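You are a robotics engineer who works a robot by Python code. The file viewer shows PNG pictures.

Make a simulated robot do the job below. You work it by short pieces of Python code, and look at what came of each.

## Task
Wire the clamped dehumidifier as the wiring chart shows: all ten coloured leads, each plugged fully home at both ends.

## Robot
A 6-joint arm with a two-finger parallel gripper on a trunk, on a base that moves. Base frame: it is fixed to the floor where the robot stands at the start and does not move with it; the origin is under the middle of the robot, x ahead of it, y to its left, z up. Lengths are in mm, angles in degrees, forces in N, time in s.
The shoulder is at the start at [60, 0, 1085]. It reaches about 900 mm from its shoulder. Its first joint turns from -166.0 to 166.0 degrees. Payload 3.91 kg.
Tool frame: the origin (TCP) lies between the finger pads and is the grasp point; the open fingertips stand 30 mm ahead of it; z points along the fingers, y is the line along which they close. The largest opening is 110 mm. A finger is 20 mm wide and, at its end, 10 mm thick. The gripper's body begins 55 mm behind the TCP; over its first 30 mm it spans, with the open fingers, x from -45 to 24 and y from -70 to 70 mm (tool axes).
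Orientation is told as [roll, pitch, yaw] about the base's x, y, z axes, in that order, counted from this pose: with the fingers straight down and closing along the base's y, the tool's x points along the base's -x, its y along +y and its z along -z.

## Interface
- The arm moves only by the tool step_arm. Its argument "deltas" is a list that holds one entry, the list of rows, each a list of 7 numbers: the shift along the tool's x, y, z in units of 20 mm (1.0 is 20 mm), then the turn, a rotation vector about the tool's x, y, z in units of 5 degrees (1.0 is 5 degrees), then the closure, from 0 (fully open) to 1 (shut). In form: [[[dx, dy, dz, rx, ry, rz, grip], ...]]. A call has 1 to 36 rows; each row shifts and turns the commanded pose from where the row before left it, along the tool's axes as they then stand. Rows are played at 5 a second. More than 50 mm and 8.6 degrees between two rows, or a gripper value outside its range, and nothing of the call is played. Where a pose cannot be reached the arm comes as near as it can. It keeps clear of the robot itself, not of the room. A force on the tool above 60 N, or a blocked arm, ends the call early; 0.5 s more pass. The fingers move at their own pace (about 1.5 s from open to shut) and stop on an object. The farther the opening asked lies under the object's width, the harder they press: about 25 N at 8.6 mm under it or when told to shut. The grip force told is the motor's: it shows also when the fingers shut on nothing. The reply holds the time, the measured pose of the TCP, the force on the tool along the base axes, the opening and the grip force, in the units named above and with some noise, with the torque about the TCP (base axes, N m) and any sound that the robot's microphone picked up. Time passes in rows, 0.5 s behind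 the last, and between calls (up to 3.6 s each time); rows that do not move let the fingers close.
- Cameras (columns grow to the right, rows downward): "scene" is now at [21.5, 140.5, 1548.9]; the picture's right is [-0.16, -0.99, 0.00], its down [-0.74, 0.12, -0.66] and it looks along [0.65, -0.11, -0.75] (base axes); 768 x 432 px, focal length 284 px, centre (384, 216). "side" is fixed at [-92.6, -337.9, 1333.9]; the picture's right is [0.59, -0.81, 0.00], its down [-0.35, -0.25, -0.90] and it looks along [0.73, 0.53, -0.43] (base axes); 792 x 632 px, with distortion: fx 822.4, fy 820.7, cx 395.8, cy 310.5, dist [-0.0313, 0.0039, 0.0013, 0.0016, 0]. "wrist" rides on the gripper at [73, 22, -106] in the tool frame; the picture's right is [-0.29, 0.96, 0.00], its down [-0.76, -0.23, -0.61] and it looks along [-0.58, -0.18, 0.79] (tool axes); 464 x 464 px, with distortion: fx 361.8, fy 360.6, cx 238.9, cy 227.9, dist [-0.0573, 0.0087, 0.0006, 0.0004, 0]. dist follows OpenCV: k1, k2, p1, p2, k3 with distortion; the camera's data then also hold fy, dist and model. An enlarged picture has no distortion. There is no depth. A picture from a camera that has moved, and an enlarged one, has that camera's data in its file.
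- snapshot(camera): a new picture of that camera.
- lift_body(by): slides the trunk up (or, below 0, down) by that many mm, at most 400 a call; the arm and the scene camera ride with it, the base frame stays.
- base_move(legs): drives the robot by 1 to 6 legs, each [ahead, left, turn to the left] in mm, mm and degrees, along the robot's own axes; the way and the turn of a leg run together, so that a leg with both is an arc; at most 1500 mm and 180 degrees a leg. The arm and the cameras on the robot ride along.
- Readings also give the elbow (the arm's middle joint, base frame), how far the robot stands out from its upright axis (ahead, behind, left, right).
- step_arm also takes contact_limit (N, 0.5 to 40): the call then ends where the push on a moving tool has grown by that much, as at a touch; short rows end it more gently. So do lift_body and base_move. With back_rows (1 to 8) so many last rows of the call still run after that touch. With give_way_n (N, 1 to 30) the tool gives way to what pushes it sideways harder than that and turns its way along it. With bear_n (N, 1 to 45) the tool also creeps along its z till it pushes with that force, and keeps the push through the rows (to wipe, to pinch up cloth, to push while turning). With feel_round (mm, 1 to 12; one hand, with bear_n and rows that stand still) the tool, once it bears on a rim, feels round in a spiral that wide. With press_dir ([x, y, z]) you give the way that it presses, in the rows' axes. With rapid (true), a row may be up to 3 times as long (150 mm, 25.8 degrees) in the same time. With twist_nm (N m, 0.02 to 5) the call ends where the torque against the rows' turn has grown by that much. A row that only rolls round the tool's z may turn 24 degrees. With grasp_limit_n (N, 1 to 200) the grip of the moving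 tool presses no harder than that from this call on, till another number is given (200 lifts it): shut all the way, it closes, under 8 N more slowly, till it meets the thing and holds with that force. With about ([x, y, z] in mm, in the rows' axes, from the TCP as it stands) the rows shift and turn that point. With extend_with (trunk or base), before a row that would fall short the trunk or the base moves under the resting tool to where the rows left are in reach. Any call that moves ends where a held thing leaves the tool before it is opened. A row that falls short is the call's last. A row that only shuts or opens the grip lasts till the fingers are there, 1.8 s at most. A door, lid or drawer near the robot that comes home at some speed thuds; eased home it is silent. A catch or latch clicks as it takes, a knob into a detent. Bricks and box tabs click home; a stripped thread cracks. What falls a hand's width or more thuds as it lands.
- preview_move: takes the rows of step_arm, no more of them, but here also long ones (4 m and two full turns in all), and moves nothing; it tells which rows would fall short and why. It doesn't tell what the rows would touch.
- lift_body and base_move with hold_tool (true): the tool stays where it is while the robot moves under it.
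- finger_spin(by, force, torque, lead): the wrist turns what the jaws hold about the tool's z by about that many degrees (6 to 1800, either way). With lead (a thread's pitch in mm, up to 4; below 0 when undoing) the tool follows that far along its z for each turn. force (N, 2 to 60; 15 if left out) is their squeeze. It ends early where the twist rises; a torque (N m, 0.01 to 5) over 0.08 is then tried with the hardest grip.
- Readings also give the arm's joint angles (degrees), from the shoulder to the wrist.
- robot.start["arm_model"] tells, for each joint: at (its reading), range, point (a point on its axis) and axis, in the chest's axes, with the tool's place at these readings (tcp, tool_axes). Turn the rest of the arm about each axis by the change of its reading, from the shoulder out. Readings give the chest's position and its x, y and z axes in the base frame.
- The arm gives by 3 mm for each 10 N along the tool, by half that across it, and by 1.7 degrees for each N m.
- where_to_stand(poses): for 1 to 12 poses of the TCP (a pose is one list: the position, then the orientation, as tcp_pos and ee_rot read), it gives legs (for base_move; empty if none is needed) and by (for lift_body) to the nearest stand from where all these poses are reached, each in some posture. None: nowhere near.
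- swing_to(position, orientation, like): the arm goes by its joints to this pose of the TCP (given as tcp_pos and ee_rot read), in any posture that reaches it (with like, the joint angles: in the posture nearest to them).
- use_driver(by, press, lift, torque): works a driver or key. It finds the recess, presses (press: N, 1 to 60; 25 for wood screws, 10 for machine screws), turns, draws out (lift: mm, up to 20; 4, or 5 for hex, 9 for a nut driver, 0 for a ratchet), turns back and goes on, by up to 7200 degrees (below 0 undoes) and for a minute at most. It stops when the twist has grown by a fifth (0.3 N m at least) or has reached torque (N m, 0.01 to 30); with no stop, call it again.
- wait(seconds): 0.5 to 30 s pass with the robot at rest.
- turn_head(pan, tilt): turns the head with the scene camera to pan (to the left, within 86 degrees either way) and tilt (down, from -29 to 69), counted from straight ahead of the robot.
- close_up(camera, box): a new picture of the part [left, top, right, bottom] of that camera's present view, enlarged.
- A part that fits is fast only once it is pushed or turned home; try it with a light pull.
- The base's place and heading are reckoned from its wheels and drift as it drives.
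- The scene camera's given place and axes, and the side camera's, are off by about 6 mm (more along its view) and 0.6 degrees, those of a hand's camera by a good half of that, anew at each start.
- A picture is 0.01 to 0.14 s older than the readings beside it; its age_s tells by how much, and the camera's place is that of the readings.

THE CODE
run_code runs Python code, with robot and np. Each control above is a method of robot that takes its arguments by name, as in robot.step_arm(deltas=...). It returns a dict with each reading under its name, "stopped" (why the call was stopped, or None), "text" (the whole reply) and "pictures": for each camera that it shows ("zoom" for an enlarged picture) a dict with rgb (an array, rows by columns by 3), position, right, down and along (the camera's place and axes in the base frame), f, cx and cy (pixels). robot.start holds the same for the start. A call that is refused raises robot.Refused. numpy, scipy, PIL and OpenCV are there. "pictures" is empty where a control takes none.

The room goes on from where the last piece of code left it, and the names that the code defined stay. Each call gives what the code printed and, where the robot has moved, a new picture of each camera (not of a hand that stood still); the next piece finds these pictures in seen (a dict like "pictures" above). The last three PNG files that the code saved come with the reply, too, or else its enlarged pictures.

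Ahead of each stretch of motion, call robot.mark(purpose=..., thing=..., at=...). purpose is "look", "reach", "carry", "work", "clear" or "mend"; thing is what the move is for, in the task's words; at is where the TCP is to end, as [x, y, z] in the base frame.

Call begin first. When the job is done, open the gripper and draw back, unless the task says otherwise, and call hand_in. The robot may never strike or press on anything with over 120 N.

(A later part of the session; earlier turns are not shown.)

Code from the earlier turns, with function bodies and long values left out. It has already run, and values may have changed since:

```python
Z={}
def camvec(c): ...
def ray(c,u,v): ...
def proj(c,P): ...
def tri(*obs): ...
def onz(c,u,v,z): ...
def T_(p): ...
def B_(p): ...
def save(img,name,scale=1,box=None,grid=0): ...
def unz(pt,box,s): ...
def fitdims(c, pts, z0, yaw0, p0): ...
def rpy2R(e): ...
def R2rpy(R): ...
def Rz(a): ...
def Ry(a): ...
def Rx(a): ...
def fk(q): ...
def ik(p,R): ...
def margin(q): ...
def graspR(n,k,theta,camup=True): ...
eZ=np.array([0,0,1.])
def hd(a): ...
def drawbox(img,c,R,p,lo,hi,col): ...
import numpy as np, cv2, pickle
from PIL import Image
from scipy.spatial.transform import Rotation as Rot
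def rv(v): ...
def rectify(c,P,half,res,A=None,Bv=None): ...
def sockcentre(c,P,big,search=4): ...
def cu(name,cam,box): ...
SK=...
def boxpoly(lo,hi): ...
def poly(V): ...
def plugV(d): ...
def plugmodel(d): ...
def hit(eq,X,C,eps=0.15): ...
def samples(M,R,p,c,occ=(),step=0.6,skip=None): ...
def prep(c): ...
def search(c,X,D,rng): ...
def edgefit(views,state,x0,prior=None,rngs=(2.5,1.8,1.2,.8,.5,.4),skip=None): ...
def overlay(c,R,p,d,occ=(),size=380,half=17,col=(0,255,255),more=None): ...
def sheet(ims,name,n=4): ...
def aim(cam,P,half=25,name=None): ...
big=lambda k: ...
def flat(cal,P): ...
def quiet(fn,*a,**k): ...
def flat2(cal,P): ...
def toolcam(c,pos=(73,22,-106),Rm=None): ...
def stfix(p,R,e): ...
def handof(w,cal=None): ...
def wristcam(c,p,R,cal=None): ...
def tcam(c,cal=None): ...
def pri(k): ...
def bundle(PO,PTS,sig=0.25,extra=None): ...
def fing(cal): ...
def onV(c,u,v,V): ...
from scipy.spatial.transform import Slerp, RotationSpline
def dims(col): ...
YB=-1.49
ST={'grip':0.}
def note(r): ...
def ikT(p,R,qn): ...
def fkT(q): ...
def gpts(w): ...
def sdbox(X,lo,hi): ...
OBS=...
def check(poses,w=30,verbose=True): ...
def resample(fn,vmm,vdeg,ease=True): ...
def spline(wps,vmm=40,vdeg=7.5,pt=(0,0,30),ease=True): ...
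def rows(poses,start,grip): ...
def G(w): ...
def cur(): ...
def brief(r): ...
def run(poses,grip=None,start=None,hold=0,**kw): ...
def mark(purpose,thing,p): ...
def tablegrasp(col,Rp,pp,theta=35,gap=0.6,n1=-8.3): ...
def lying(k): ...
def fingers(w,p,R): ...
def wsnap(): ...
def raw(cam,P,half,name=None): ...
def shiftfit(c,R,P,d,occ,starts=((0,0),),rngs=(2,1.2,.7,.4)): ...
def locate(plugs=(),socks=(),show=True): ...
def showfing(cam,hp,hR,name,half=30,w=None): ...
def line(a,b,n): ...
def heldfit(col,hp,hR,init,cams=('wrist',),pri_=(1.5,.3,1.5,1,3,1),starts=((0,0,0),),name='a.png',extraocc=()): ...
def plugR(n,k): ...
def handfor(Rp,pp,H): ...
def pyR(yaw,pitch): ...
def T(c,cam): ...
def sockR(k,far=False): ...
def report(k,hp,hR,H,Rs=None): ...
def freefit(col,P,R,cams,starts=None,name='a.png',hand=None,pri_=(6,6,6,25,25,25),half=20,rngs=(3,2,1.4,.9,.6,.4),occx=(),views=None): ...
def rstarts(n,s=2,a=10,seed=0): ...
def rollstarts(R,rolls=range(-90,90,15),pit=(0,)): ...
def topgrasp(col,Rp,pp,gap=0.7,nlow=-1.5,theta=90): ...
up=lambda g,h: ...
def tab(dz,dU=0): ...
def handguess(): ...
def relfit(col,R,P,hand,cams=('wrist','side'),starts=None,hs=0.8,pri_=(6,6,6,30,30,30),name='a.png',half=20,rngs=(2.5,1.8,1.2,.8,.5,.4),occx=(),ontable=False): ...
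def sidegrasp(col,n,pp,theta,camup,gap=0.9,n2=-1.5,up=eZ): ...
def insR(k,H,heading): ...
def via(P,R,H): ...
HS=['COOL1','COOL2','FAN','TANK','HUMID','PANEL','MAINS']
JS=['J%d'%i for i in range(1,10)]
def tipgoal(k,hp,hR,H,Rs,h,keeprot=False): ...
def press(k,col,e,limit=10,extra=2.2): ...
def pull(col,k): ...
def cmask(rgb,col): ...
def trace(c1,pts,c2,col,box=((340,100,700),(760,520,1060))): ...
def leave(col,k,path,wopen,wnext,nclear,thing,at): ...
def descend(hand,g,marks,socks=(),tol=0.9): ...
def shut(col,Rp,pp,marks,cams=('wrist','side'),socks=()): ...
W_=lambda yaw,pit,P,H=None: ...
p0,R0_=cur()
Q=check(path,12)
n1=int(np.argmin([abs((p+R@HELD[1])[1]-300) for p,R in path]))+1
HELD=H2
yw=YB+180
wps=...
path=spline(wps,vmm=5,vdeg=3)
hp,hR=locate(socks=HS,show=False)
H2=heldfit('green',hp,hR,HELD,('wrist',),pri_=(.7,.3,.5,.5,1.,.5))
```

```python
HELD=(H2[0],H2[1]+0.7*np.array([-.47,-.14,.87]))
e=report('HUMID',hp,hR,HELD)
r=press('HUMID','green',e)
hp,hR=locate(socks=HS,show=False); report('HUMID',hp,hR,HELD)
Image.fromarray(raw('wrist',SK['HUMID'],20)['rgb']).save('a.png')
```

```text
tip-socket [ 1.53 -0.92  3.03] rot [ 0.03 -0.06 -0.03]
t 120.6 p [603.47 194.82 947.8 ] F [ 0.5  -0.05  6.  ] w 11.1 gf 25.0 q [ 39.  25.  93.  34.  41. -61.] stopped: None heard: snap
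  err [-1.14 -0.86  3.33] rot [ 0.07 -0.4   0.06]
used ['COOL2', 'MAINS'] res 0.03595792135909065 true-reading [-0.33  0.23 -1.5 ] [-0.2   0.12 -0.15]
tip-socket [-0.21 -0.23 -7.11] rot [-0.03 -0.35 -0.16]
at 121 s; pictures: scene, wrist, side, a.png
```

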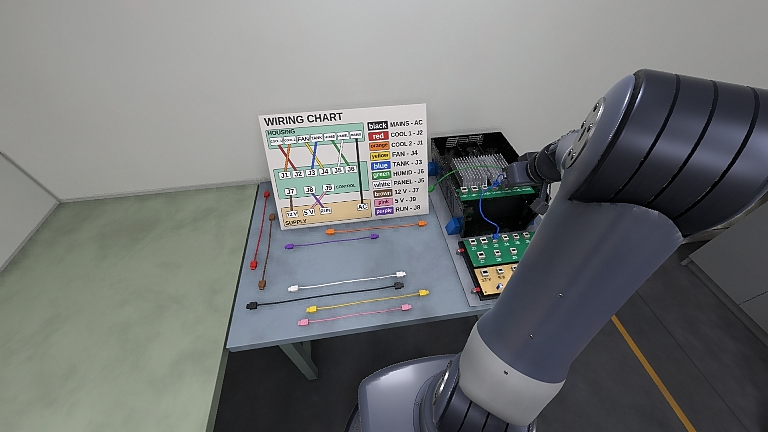

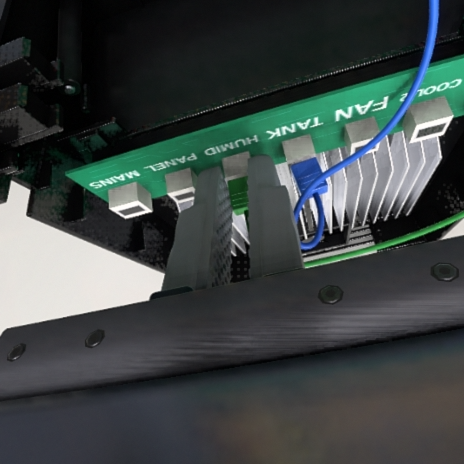

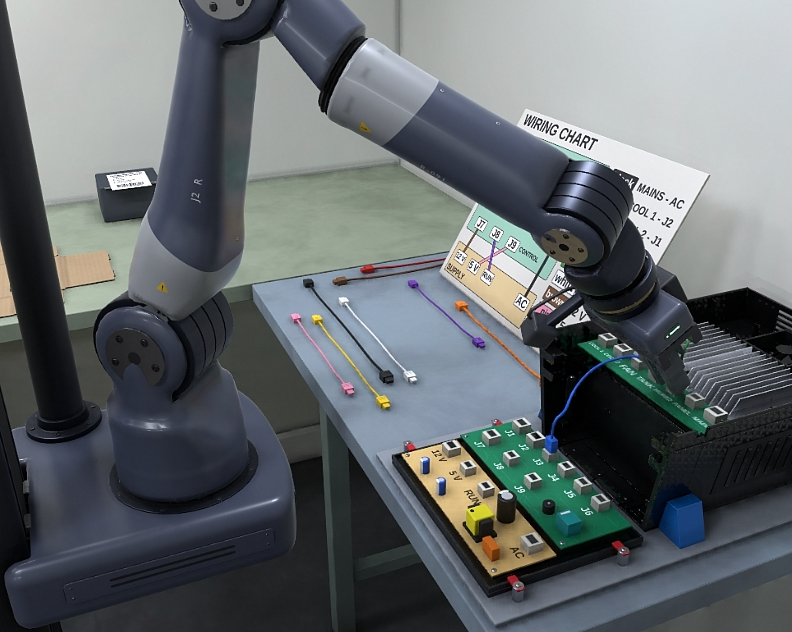

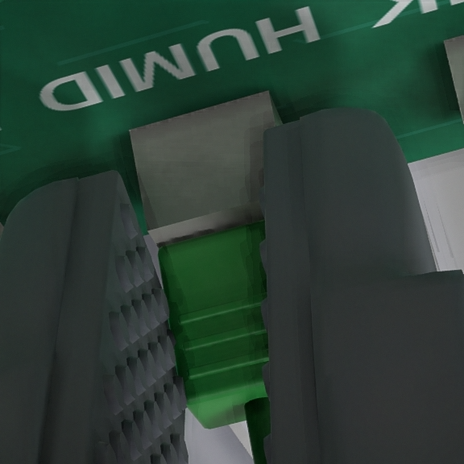

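```python
r=pull('green','HUMID')
Image.fromarray(cu('t2','scene',[405,160,475,215])['rgb']).save('c.png')
Image.fromarray(cu('t3','side',[520,260,680,388])['rgb']).save('b.png')
```

```text
t 122.6 p [603.69 194.84 947.9 ] F [ 0.15 -0.84 -4.6 ] w 11.1 gf 25.1 q [ 39.  25.  92.  33.  41. -60.] stopped: None
  err [ 0.22  0.02 -4.08] rot [-0.07  0.5   0.04]
pull: moved [0.22 0.02 0.1 ]
at 123 s; pictures: scene, wrist, side, c.png, b.png
```

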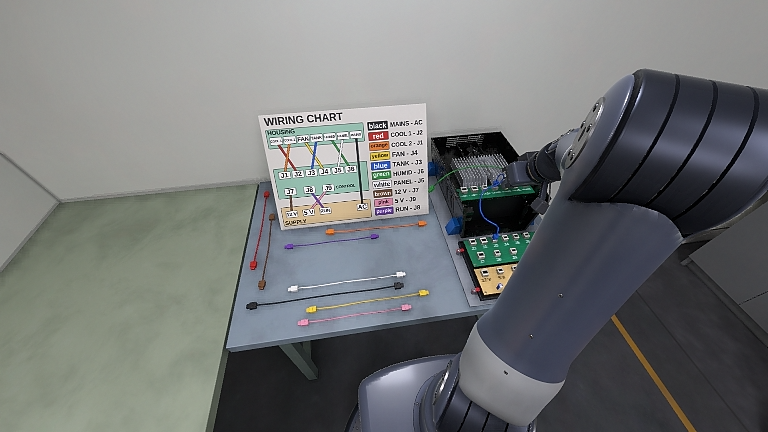

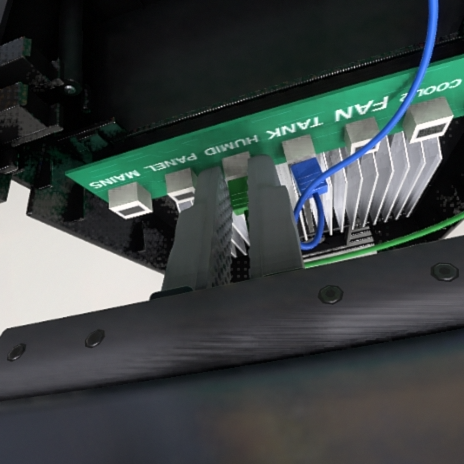

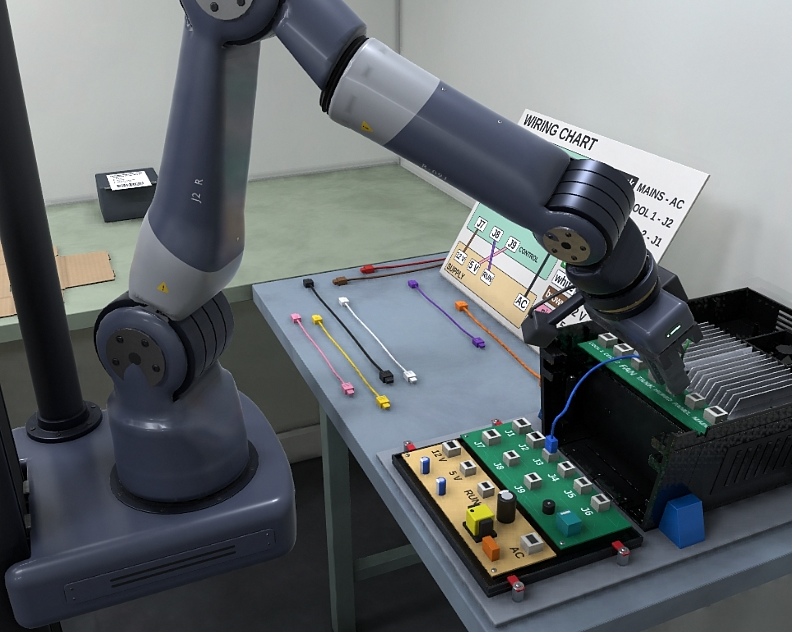

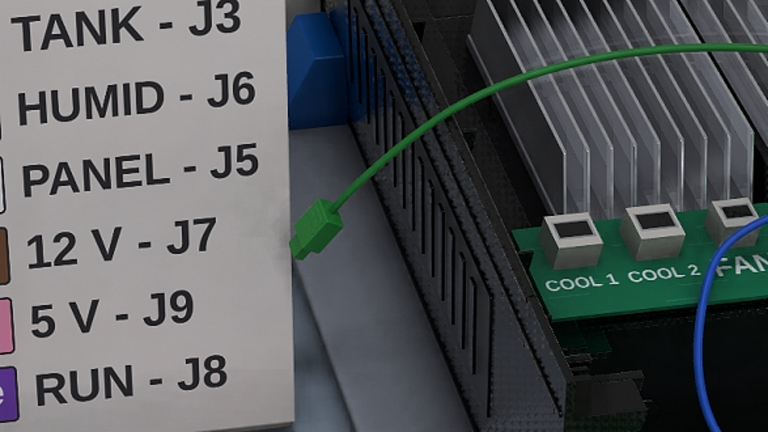

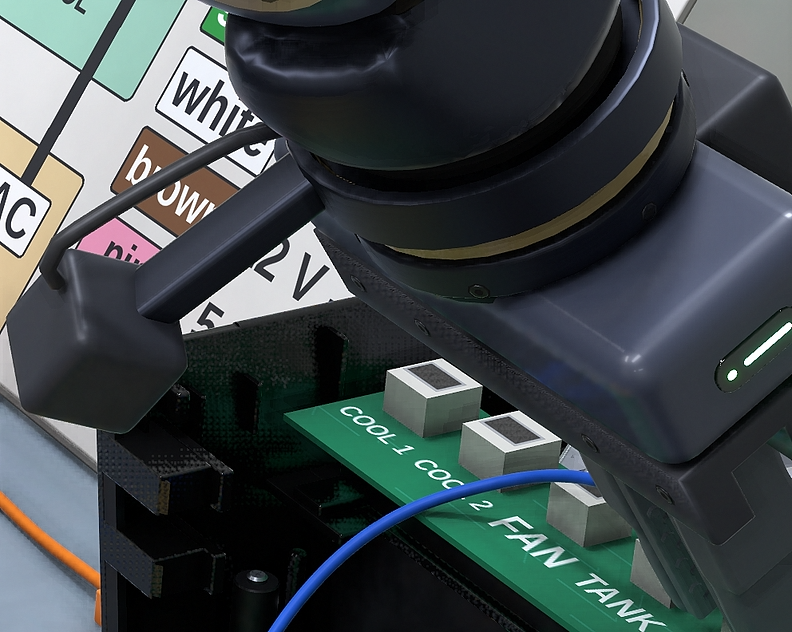

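```python
c=tcam(Z['t2']); print('rim',onz(c,428,128,929.5),onV(c,428,128,336))
p,d=ray(c,316,228)
for t in range(720,830,15): print(t,p+t*d)
def globalfit(col,P,cams,heads,pits,rolls,hand=None,pri_=(10,10,10,90,90,90),name='a.png',half=20,top=8):
    d=dims(col); V=[]; occ=fingers(ST['r']['gripper_width'],*hand) if hand else []
    for cam in cams:
        c0=raw(cam,P,half); V.append((wristcam(c0,*hand) if cam=='wrist' else tcam(c0),occ))
    res=[]
    for h in heads:
        for pi in pits:
            for ro in rolls:
                R=pyR(h,pi)@Rx(ro); st=lambda x,vi,R=R:(rv(x[3:6])@R,P+x[:3]+rv(x[3:6])@R[:,0]*5.5,d)
                x,sc=edgefit(V,st,np.zeros(6),prior=lambda x:x/np.array(pri_),rngs=(2.5,1.5,.9,.5)); res.append((sum(sc),sc,*st(x,0)[:2]))
    res.sort(key=lambda o:-o[0])
    for s,sc,R,p in res[:top]: print(np.array(sc),p,Rot.from_matrix(R).as_euler('ZYX',degrees=True),'n',R[:,0],'w',R[:,1])
    sheet([overlay(c,res[0][2],res[0][3],d,o,size=400,half=half) for c,o in V],name); return res[0][2],res[0][3]
Pg=onV(c,317,227,372); print(Pg)
FR,FP=globalfit('green',Pg,('scene',),(80,110),(45,65),range(-90,90,30))
```

```text
rim [672.72 343.73 929.5 ] [688.77 336.   914.71]
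720 [628.1  396.08 933.86]
735 [638.29 391.82 923.7 ]
750 [648.47 387.55 913.55]
765 [658.65 383.29 903.4 ]
780 [668.84 379.02 893.24]
795 [679.02 374.76 883.09]
810 [689.21 370.49 872.93]
825 [699.39 366.23 862.78]
[684.86 372.   877.7 ]
[0.78] [689.13 373.68 868.15] [86.89 58.   -2.98] n [ 0.03  0.53 -0.85] w [-1.    0.01 -0.03]
[0.78] [689.14 373.68 868.13] [86.87 58.   -2.99] n [ 0.03  0.53 -0.85] w [-1.    0.01 -0.03]
[0.78] [689.09 373.7  868.18] [86.85 58.   -3.01] n [ 0.03  0.53 -0.85] w [-1.    0.01 -0.03]
[0.78] [689.16 373.67 868.12] [86.87 57.99 -2.99] n [ 0.03  0.53 -0.85] w [-1.    0.01 -0.03]
[0.78] [689.11 373.69 868.17] [86.98 57.96 -2.9 ] n [ 0.03  0.53 -0.85] w [-1.    0.01 -0.03]
[0.77] [689.17 373.67 868.1 ] [87.24 57.9  -2.68] n [ 0.03  0.53 -0.85] w [-1.    0.01 -0.02]
[0.77] [689.06 373.71 868.22] [86.8  58.01 -3.04] n [ 0.03  0.53 -0.85] w [-1.    0.01 -0.03]
[0.77] [689.18 373.66 868.09] [87.22 57.91 -2.7 ] n [ 0.03  0.53 -0.85] w [-1.    0.01 -0.02]
at 123 s; pictures: a.png
```

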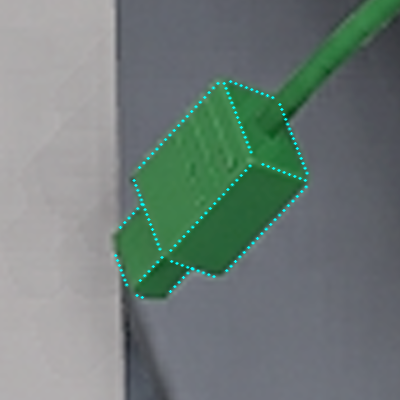

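```python
print('chart corner',onz(c,294,421,803),'top right',tri((tcam(dict(seen['scene'],cam='scene',stand='cur')),426,103),(tcam(dict(seen['side'],cam='side',stand='cur')),711,175)))
def down(camhead): x=hd(camhead); z=-eZ; return np.array([x,np.cross(z,x),z]).T
gR=down(88.5); above=(np.array([668,354,990.]),gR)
p0,R0_=cur(); sl=Slerp([0,1],Rot.from_matrix([R0_,gR]))
path=spline([cur(),(p0-R0_[:,2]*24+[0,0,8],R0_),(np.array([600,235,1030.]),sl(.25).as_matrix()),(np.array([650,335,1020.]),sl(.85).as_matrix()),above],vmm=25,vdeg=7.5); Q=check(path,36)
r=leave('green','HUMID',path,16,36,4,'green lead, second plug',np.array([620,368,905.]))
```

```text
chart corner [660.28 378.52 803.  ] top right (array([ 811.27,  373.3 , 1063.21]), [0.2, 0.2])
17 rows; q end [11. 33. 65. -0. 81. 80.] margin 34 max dq [ 3.  3.  3.  6.  4. 14.] J6 [42. 81.] {'housing': (14.9, 'tip', 0), 'wallL': (33.4, 'tip', 16)}
t 125.4 p [ 594.17  208.96 1014.8 ] F [-1.05 -0.39  1.2 ] w 15.9 gf 0.0 q [ 37.  17.  89.  23.  50. -39.] stopped: None
  err [ 0.67 -0.84  2.39] rot [ 0.2   0.03 -0.01]
t 128.5 p [667.27 352.92 989.8 ] F [-0.64 -1.08  0.8 ] w 36.0 gf 0.1 q [11. 33. 66.  0. 81. 79.] stopped: None
  err [-0.73 -1.08 -0.2 ] rot [ 0.2  -0.11  0.1 ]
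at 129 s; pictures: scene, wrist, side
```

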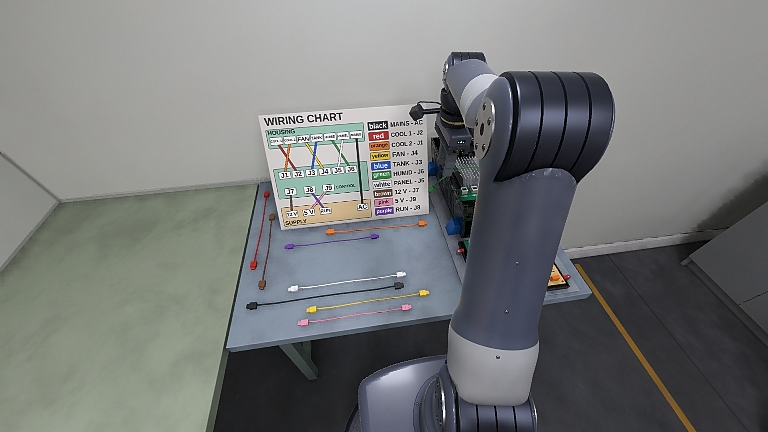

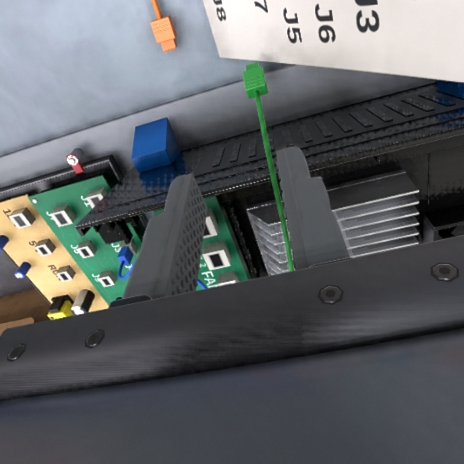

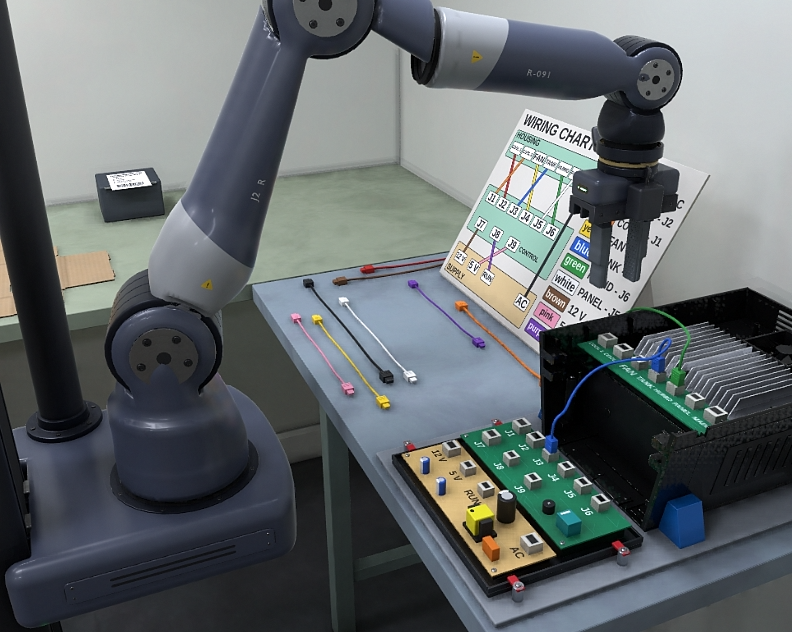

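```python
hp,hR=locate(['orangeA'],['J1','J7','12V','5V','J8','COOL2'],show=False)
cw=wristcam(wsnap(),hp,hR); cs=T(seen['scene'],'scene')
P,e=tri((cw,255,80),(c,317,227)); print(P,e)
FR,FP=freefit('green',P+FR[:,0]*5.5,FR,('wrist','scene'),rstarts(6,1.5,4),hand=(hp,hR))
print(onz(cw,272,171,927),onz(cw,150,203,927),onz(cw,400,140,927))
print('chart edge',onV(cw,220,56,378),onV(cw,460,80,376), tri((cw,220,56),(c,294,421)))
```

```text
used ['orangeA', 'J7', '12V', '5V', 'J8', 'COOL2'] res 0.0403388446100846 true-reading [ 0.26  1.63 -0.23] [0.04 0.08 0.13]
[682.9  373.24 879.61] [0.4, 0.4]
free plug at [683.03 376.2  874.06] ypr [85.51 58.54 -3.81] score [0.8  0.71] others [1.51, 1.51, 1.51]
[680.34 337.67 927.  ] [608.65 339.08 927.  ] [747.46 335.33 927.  ]
chart edge [658.35 378.   795.19] [755.61 376.   970.3 ] (array([659.3 , 379.25, 804.18]), [0.3, 0.3])
at 129 s; pictures: a.png
```

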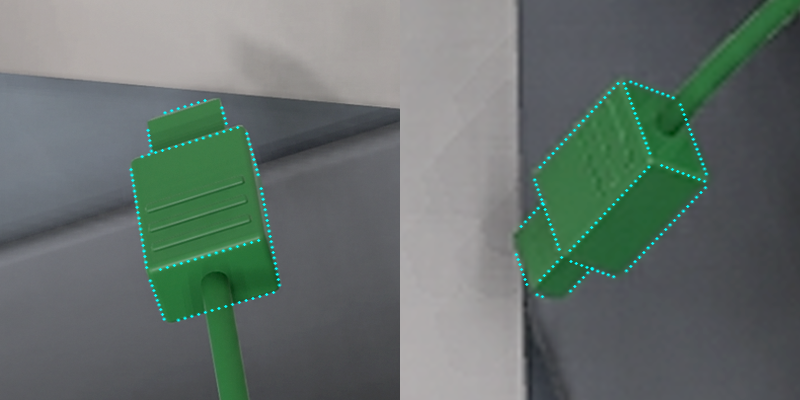

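```python
CHO=np.array([657,0,803.]); CHR=Ry(np.degrees(np.arctan2(152,259)))
OBS['chart']=lambda X:sdbox((X-CHO)@CHR,(0,375,-5),(10,797,302)); OBS['wallL']=lambda X:sdbox(X,(545,330,799),(870,340,927))
path=spline([(hp,hR),(np.array([680,358,955.]),gR),(np.array([680,359,930.]),gR),(np.array([668,360,926.]),gR),(np.array([653,360,926.]),gR)],vmm=7); check(path,22)
r=run(path,G(21),start=(hp,hR),contact_limit=4)
hp,hR=locate(['orangeA'],['J1','J7','12V','5V','J8','COOL2'],show=False)
```

```text
15 rows; q end [11. 34. 75.  0. 70. 80.] margin 34 max dq [0. 1. 2. 0. 1. 0.] J6 [70. 81.] {'chart': (12.6, 'tip', 9), 'housing': (11.8, 'tip', 6), 'wallL': (7.3, 'tip', 5)}
t 132.7 p [652.8  361.09 928.2 ] F [-0.34  0.38 -0.2 ] w 21.1 gf 0.1 q [11. 34. 75. -0. 70. 80.] stopped: None
  err [-0.2   1.09  2.2 ] rot [-0.21 -0.19 -0.1 ]
used ['orangeA', 'J7', '5V'] res 0.016500845434746156 true-reading [ 0.65 -0.4  -1.05] [0.1  0.16 0.07]
at 133 s; pictures: scene, wrist, side, 608_zoom.png, 610_zoom.png, 612_zoom.png
```

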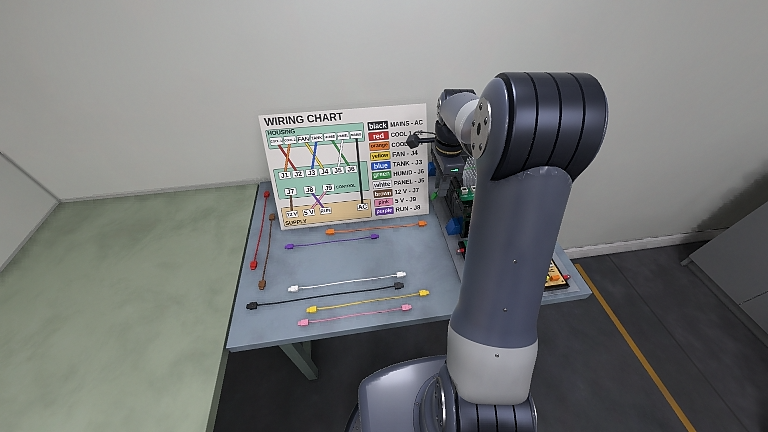

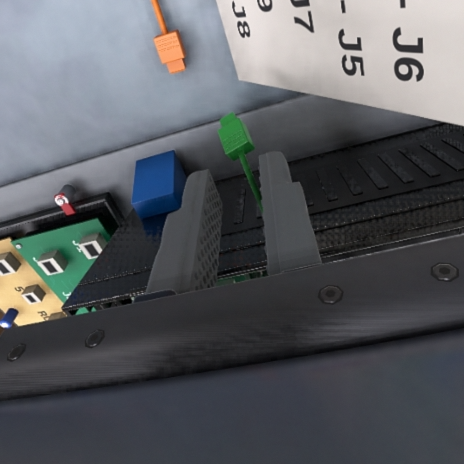

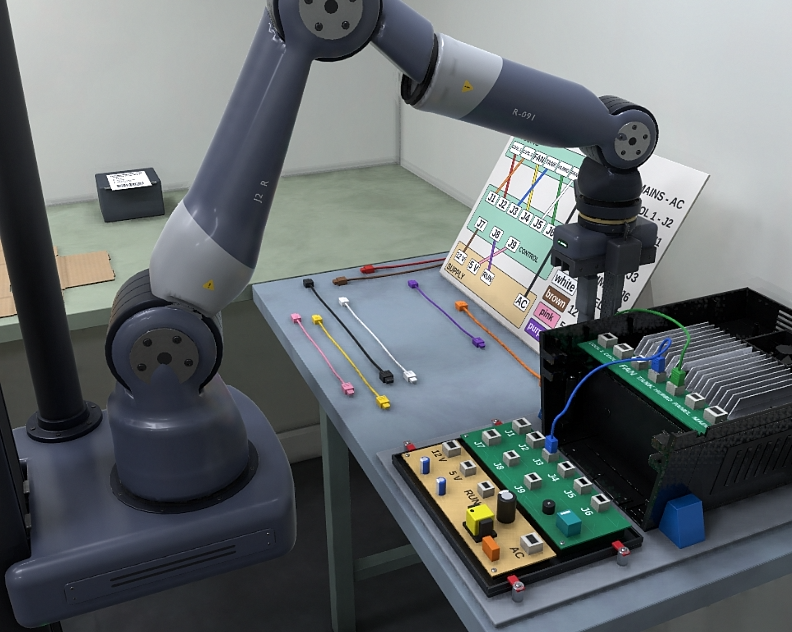

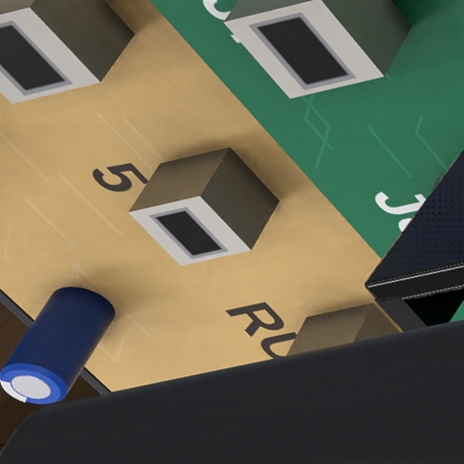

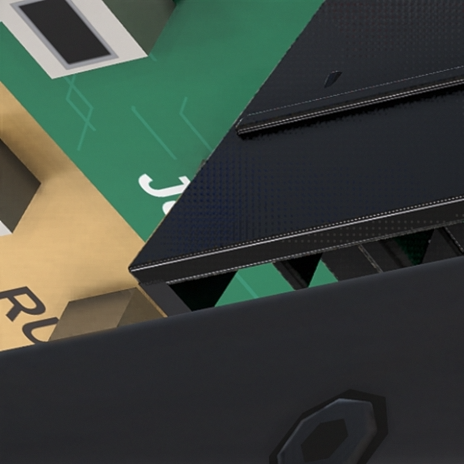

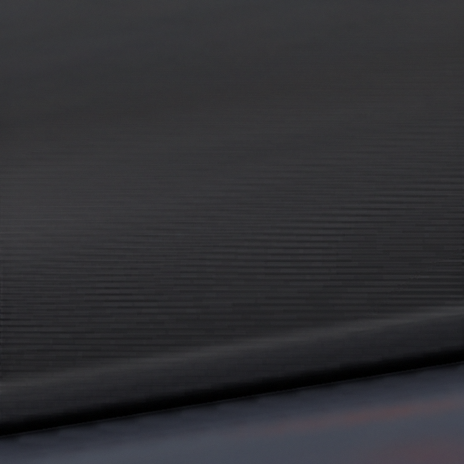

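```python
def blob(cam,col,uv,hand=None,rad=14):
    c=dict(robot.snapshot(camera=cam)['pictures'][cam],cam=cam,stand='cur'); return (wristcam(c,*hand) if cam=='wrist' else tcam(c)),uv[0],uv[1]
P,e=tri(blob('wrist','green',(234,136),(hp,hR)),blob('scene','green',(433,196))); print(P,e)
FR,FP=globalfit('green',P,('wrist','scene'),(85,110),(55,),(-30,0,30),hand=(hp,hR),top=3)
```

```text
[655.51 375.88 879.91] [1.2, 1.2]
[0.87 0.72] [654.82 376.6  874.38] [106.51  58.54   2.86] n [-0.15  0.5  -0.85] w [-0.97 -0.24  0.03]
[0.87 0.72] [654.82 376.6  874.38] [106.51  58.54   2.86] n [-0.15  0.5  -0.85] w [-0.97 -0.24  0.03]
[0.86 0.73] [654.82 376.6  874.37] [106.52  58.53   2.88] n [-0.15  0.5  -0.85] w [-0.97 -0.24  0.03]
at 133 s; pictures: a.png
```

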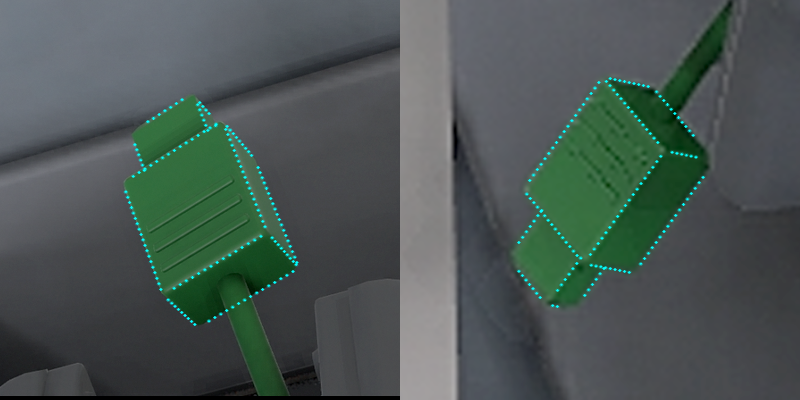

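```python
def airgrasp(col,Rp,pp,theta,camup=True,depth=3.0,across='w',nedge=-1.4):
    """pads over the body; the fingers' end stays clear of the socket's top"""
    d=dims(col); big_=d[1]>13
    k=Rp[:,2] if across=='w' else Rp[:,1]; h=(d[2] if across=='w' else d[1])/2
    ks=(7.7 if big_ else 6.7) if across=='w' else (7.3 if big_ else 5.9)
    R=graspR(Rp[:,0],k,theta,camup); t=np.radians(theta); k1=-h-depth
    n1=nedge-min((ks-k1)*np.tan(t),20*np.sin(t))
    return pp+Rp[:,0]*n1+k*k1-R@np.array([-10 if camup else 10,0,30.]),R
gp,gR=airgrasp('green',FR,FP,31); print(gR.T@(FP-gp))
far=-FR[:,1]
path=spline([(hp,hR),(gp+far*2+[0,0,12],gR),(gp+far*1.5,gR)],vmm=6,vdeg=3); check(path,25)
mark('reach','green lead, second plug',gp)
r=run(path,G(25),start=(hp,hR),hold=2)
hp,hR=locate(['orangeA'],['J1','J7','12V','5V','J8'],show=False)
FR2,FP2=freefit('green',FP,FR,('wrist','scene'),rstarts(8,2,4),hand=(hp,hR)); print(hR.T@(FP2-hp))
```

```text
[ 0.61 -0.   34.65]
10 rows; q end [ 9. 36. 75. -0. 70. 66.] margin 43 max dq [0. 0. 0. 0. 1. 2.] J6 [70. 72.] {'chart': (17.8, 'tip', 9), 'housing': (16.0, 'tip', 0), 'wallL': (11.0, 'finger', 0)}
t 135.3 p [656.2  375.76 908.1 ] F [-0.17  0.48  0.2 ] w 25.0 gf 0.0 q [ 9. 36. 76. -0. 70. 67.] stopped: None
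  err [-1.16 -0.58 -0.87] rot [-0.3  -0.17 -0.16]
used ['orangeA', 'J1', 'J8'] res 0.021124409153928738 true-reading [ 0.63  0.13 -0.01] [ 0.05  0.18 -0.05]
free plug at [662.7  376.47 870.7 ] ypr [95.6  61.11 -2.67] score [0.88 0.62] others [1.49, 0.76, 0.7]
[-0.98  6.85 37.21]
at 135 s; pictures: scene, wrist, side, a.png
```

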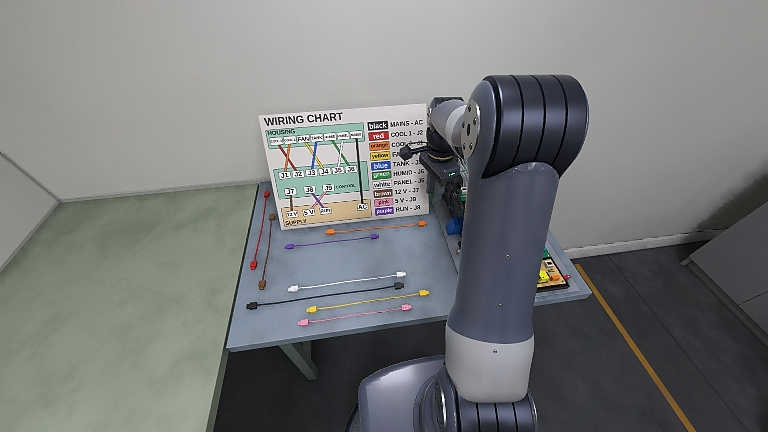

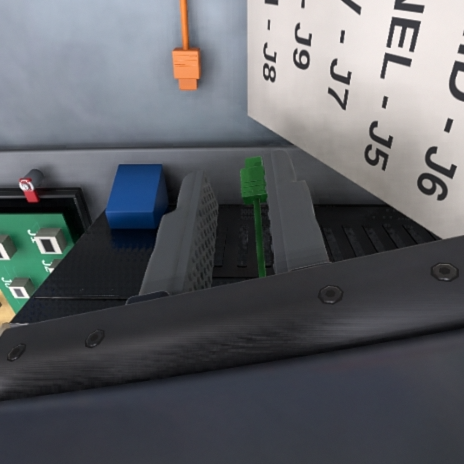

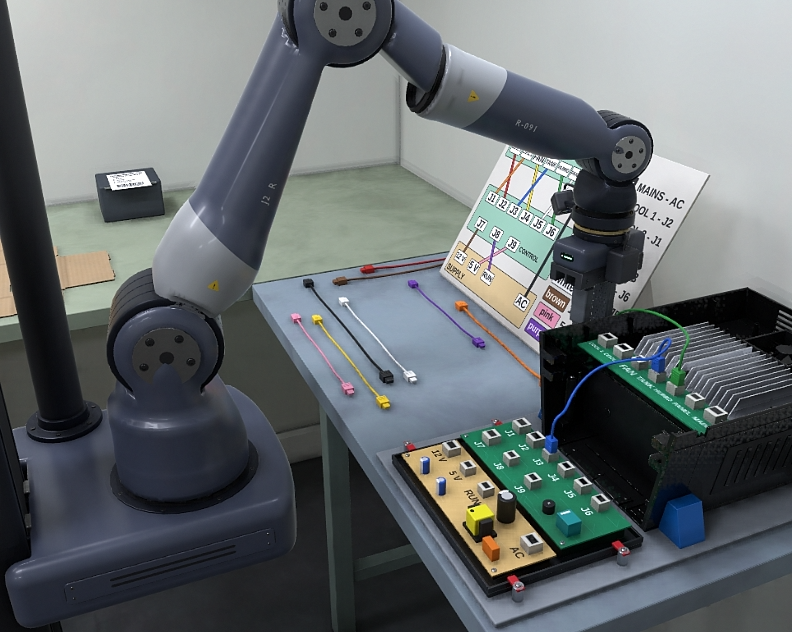

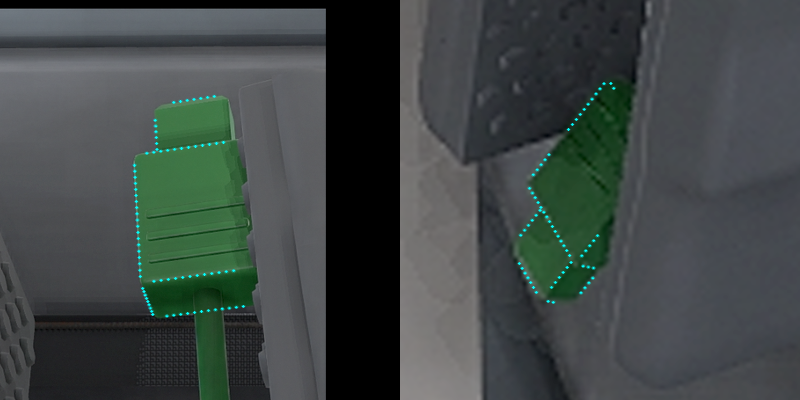

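```python
p0,R0_=cur()
r=run([(p0+[0,0,-1],R0_),(p0+[0,0,-2],R0_),(p0+[0,0,-2],R0_)],[G(25),G(25),1.0],hold=4)
hp,hR=locate(['orangeA'],['J1','J7','12V','5V','J8'],show=False)
t=np.radians(29); Hn=np.array([[np.sin(t),0,np.cos(t)],[0,-1,0],[np.cos(t),0,-np.sin(t)]])
HELD=heldfit('green',hp,hR,(Hn,np.array([-1,0,35.5])),('wrist','scene'),starts=[(a,b,c_) for a in(-1.5,0,1.5) for b in(-1.5,0,1.5) for c_ in(0,)],pri_=(3,.3,3,1,6,1)); print(HELD[1],np.degrees(np.arccos(HELD[0][2,0])))
```

```text
t 137.2 p [656.17 375.63 907.2 ] F [-0.62 -0.13  0.5 ] w 11.1 gf 25.5 q [ 9. 36. 75. -0. 70. 66.] stopped: None
  err [-0.04 -0.14  1.1 ] rot [0.19 0.05 0.  ]
used ['orangeA', 'J1', 'J8'] res 0.029051861019871925 true-reading [ 1.02 -0.   -0.01] [ 0.17  0.11 -0.01]
held: shift n,w,k / rot [ 1.73 -0.06 -0.79 -0.38  0.65  1.53] score [0.78 0.68]
[-0.85  0.06 37.39] 28.3829806581198
at 137 s; pictures: scene, wrist, side, a.png
```

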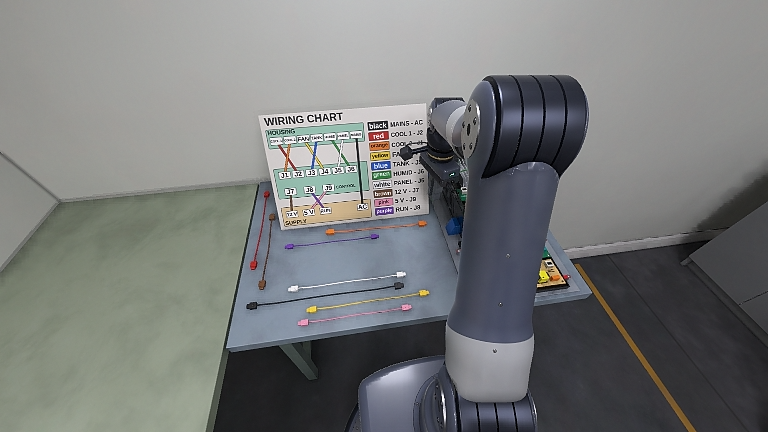

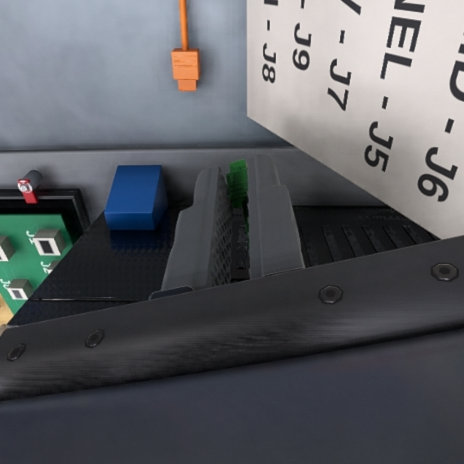

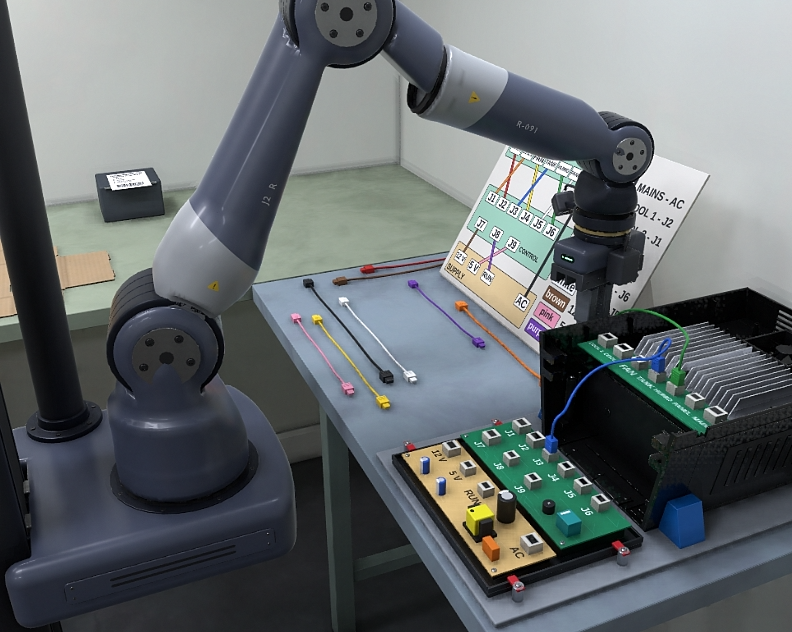

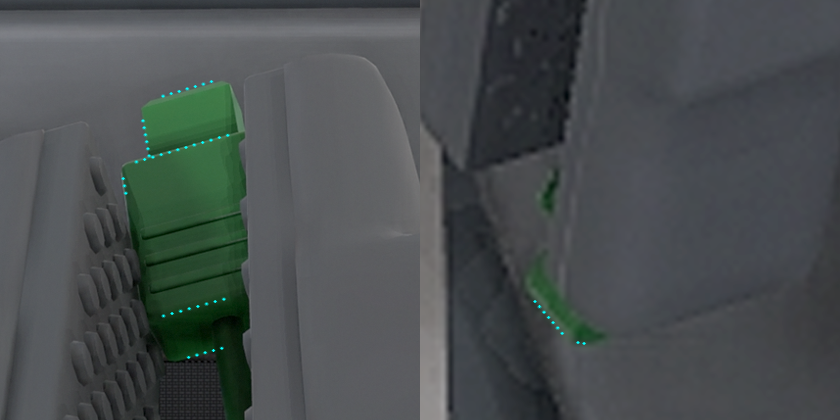

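```python
p0,R0_=cur(); yw=YB+180
wps=[cur(),(p0+[-3,-4,45],R0_),W_(122,66,[642,335,1000]),W_(150,80,[630,280,1080]),W_(172,90,[595,225,1085]),W_(yw,90,[535,180,1000]),W_(yw,90,[517,162,900]),W_(yw,90,SK['J6']+[0,0,19])]
path=spline(wps,vmm=22,vdeg=6); Q=check(path,12); print(np.round(Q[::4]))
print([round(float(np.linalg.norm(p+R@(HELD[1]-HELD[0][:,0]*14.5)-(SK['HUMID']+[0,0,14.5])))) for p,R in path])
n1=int(np.argmin([abs((p+R@HELD[1])[2]-1000) for p,R in path[:12]]))+1
mark('carry','green lead to J6',handfor(sockR('J6'),SK['J6'],HELD)[0])
r=run(path[:n1],1.0,hold=1)
def heldfit2(col,H,cams=('wrist','side'),hand=None,hs=.8,starts=((0,0,0),),pri_=(2,.3,2,1,5,1),name='a.png'):
    """as heldfit, but the hand's place is free a little for the cameras that stand apart"""
    hp,hR=hand or handguess(); d=dims(col); Rh,ph=H; occ=fingers(ST['r']['gripper_width'],hp,hR); V=[]
    for cam in cams:
        c0=raw(cam,hp+hR@(ph-Rh[:,0]*4),18); V.append((wristcam(c0,hp,hR) if cam=='wrist' else tcam(c0),occ))
    loc=lambda x:(Rh@rv(x[3:6]),ph+Rh@x[:3])
    def st(x,vi):
        R,p=loc(x); return hR@R,hp+hR@p+(0 if cams[vi]=='wrist' else x[6:9]),d
    res=sorted([edgefit(V,st,[s[0],0,s[1],0,s[2],0,0,0,0],prior=lambda x:x/np.r_[pri_,hs,hs,hs]) for s in starts],key=lambda o:-sum(o[1])); b=res[0]
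    H=loc(b[0]); print('held',H[1],'theta %.1f'%np.degrees(np.arccos(H[0][2,0])),'x',b[0],'score',np.array(b[1]),[round(sum(o[1]),2) for o in res[1:4]])
    sheet([overlay(c,*st(b[0],i),occ,size=420) for i,(c,_) in enumerate(V)],name); return H
hand=locate(['orangeA'],['J1','J7','12V','5V','J8','COOL1','COOL2'],show=False)
HELD=heldfit2('green',HELD,hand=hand,hs=.3,starts=[(a,b,0) for a in(-1.5,0,1.5) for b in(-1.5,0,1.5)])
```

```text
30 rows; q end [ 52.  25. 103.  36.  41. -76.] margin 33 max dq [ 5.  2.  3.  5.  3. 11.] J6 [41. 82.] {'chart': (27.5, 'body', 0), 'housing': (24.0, 'tip', 2), 'wallL': (18.3, 'tip', 2), 'wallR': (31.9, 'tip', 29), 'boards': (30.1, 'tip', 29)}
[[  9.  36.  75.  -0.  70.  67.]
 [ 10.  30.  70.  -1.  80.  60.]
 [ 14.  23.  67.  -3.  82.  35.]
 [ 20.  16.  70.  -1.  75.   8.]
 [ 36.  11.  78.  16.  68. -32.]
 [ 46.  11.  87.  24.  63. -52.]
 [ 51.  16.  96.  28.  53. -64.]
 [ 52.  24. 102.  35.  42. -75.]]
[181, 177, 172, 167, 163, 159, 158, 159, 164, 171, 178, 182, 180, 177, 174, 172, 171, 162, 151, 141, 132, 123, 116, 112, 110, 111, 114, 120, 126, 130]
t 139.0 p [ 640.76  339.79 1028.4 ] F [ 0.55 -0.14 -0.3 ] w 11.1 gf 24.6 q [13. 27. 68. -2. 82. 48.] stopped: None
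  err [-0.03 -1.48 -2.  ] rot [0.04 0.14 0.25]
used ['J1', 'J7', 'J8', 'COOL1'] res 0.025679265800105756 true-reading [0.33 0.53 0.41] [0.07 0.08 0.03]
held [-0.71  0.02 37.1 ] theta 28.0 x [-0.19  0.05  0.26  0.89  0.4  -0.83 -0.02 -0.04 -0.09] score [0.88 0.88] [1.67, 1.66, 1.66]
at 139 s; pictures: scene, wrist, side, a.png
```

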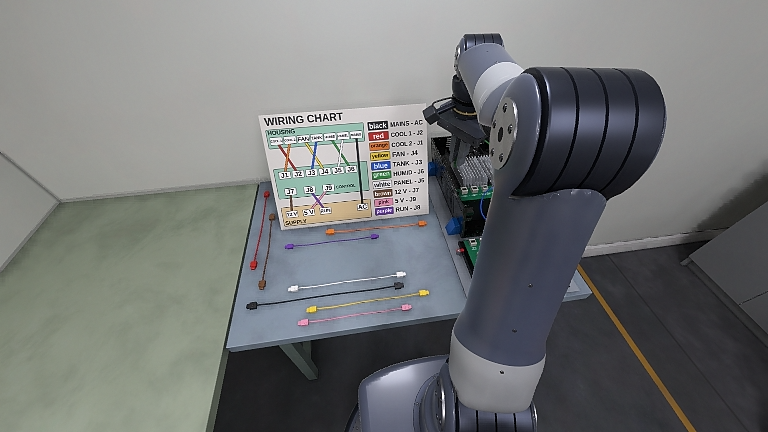

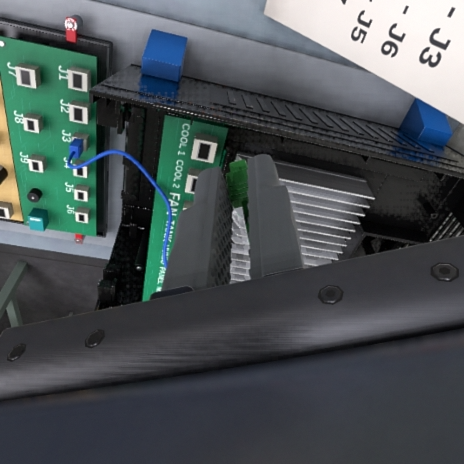

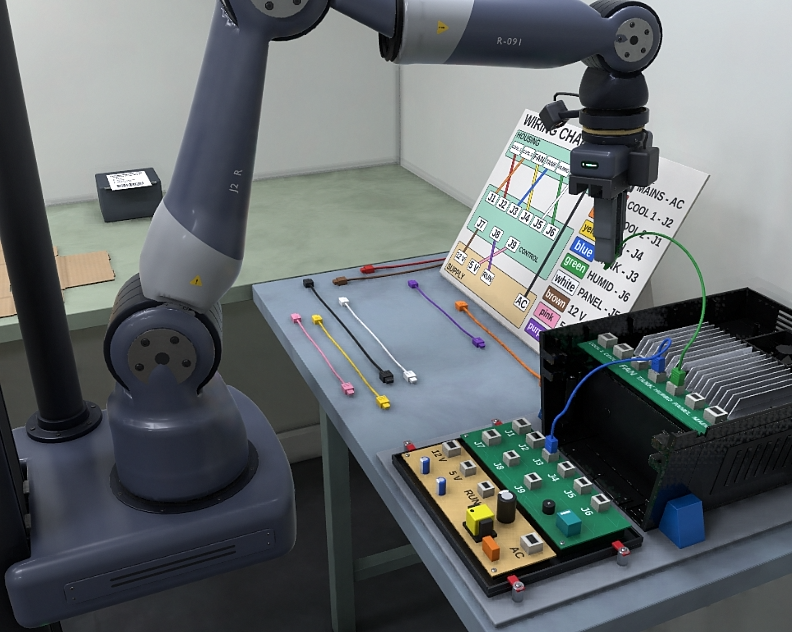

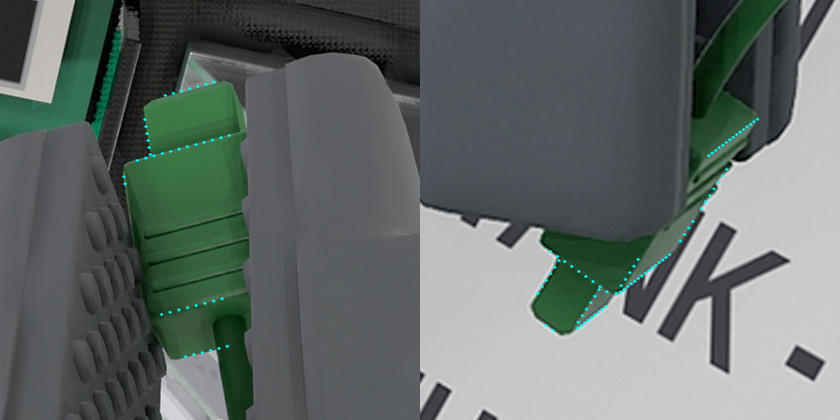

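```python
wps=[cur(),W_(150,80,[600,275,1025]),W_(172,90,[545,215,995]),W_(yw,90,[518,170,920]),W_(yw,90,SK['J6']+[0,0,17])]
path=spline(wps,vmm=20,vdeg=6); Q=check(path,12)
r=run(path,1.0,hold=1)
hp,hR=locate(socks=JS,show=False)
H2=heldfit('green',hp,hR,HELD,('wrist',),pri_=(.4,.3,.4,.5,1.,.5)); e=report('J6',hp,hR,H2)
Image.fromarray(cu('t3','side',[520,300,780,508])['rgb']).save('b.png')
```

```text
21 rows; q end [ 52.  25. 103.  36.  40. -77.] margin 34 max dq [ 4.  2.  4.  5.  4. 11.] J6 [40. 81.] {'wallR': (31.7, 'tip', 20), 'boards': (28.2, 'tip', 20)}
t 143.6 p [498.81 161.97 887.3 ] F [-0.05 -0.5   0.  ] w 11.1 gf 25.4 q [ 52.  25. 103.  36.  40. -77.] stopped: None
  err [0.01 0.88 0.69] rot [-0.08 -0.15 -0.08]
used ['J4', 'J5', 'J6', 'J9'] res 0.019539521513724508 true-reading [ 0.27 -0.01 -0.12] [-0.34 -0.03 -0.14]
held: shift n,w,k / rot [-0.17 -0.07  0.27 -0.04  1.11 -0.05] score [0.93]
tip-socket [ 0.28  0.58 10.5 ] rot [-0.4  -1.3  -0.18]
at 144 s; pictures: scene, wrist, side, a.png, b.png
```

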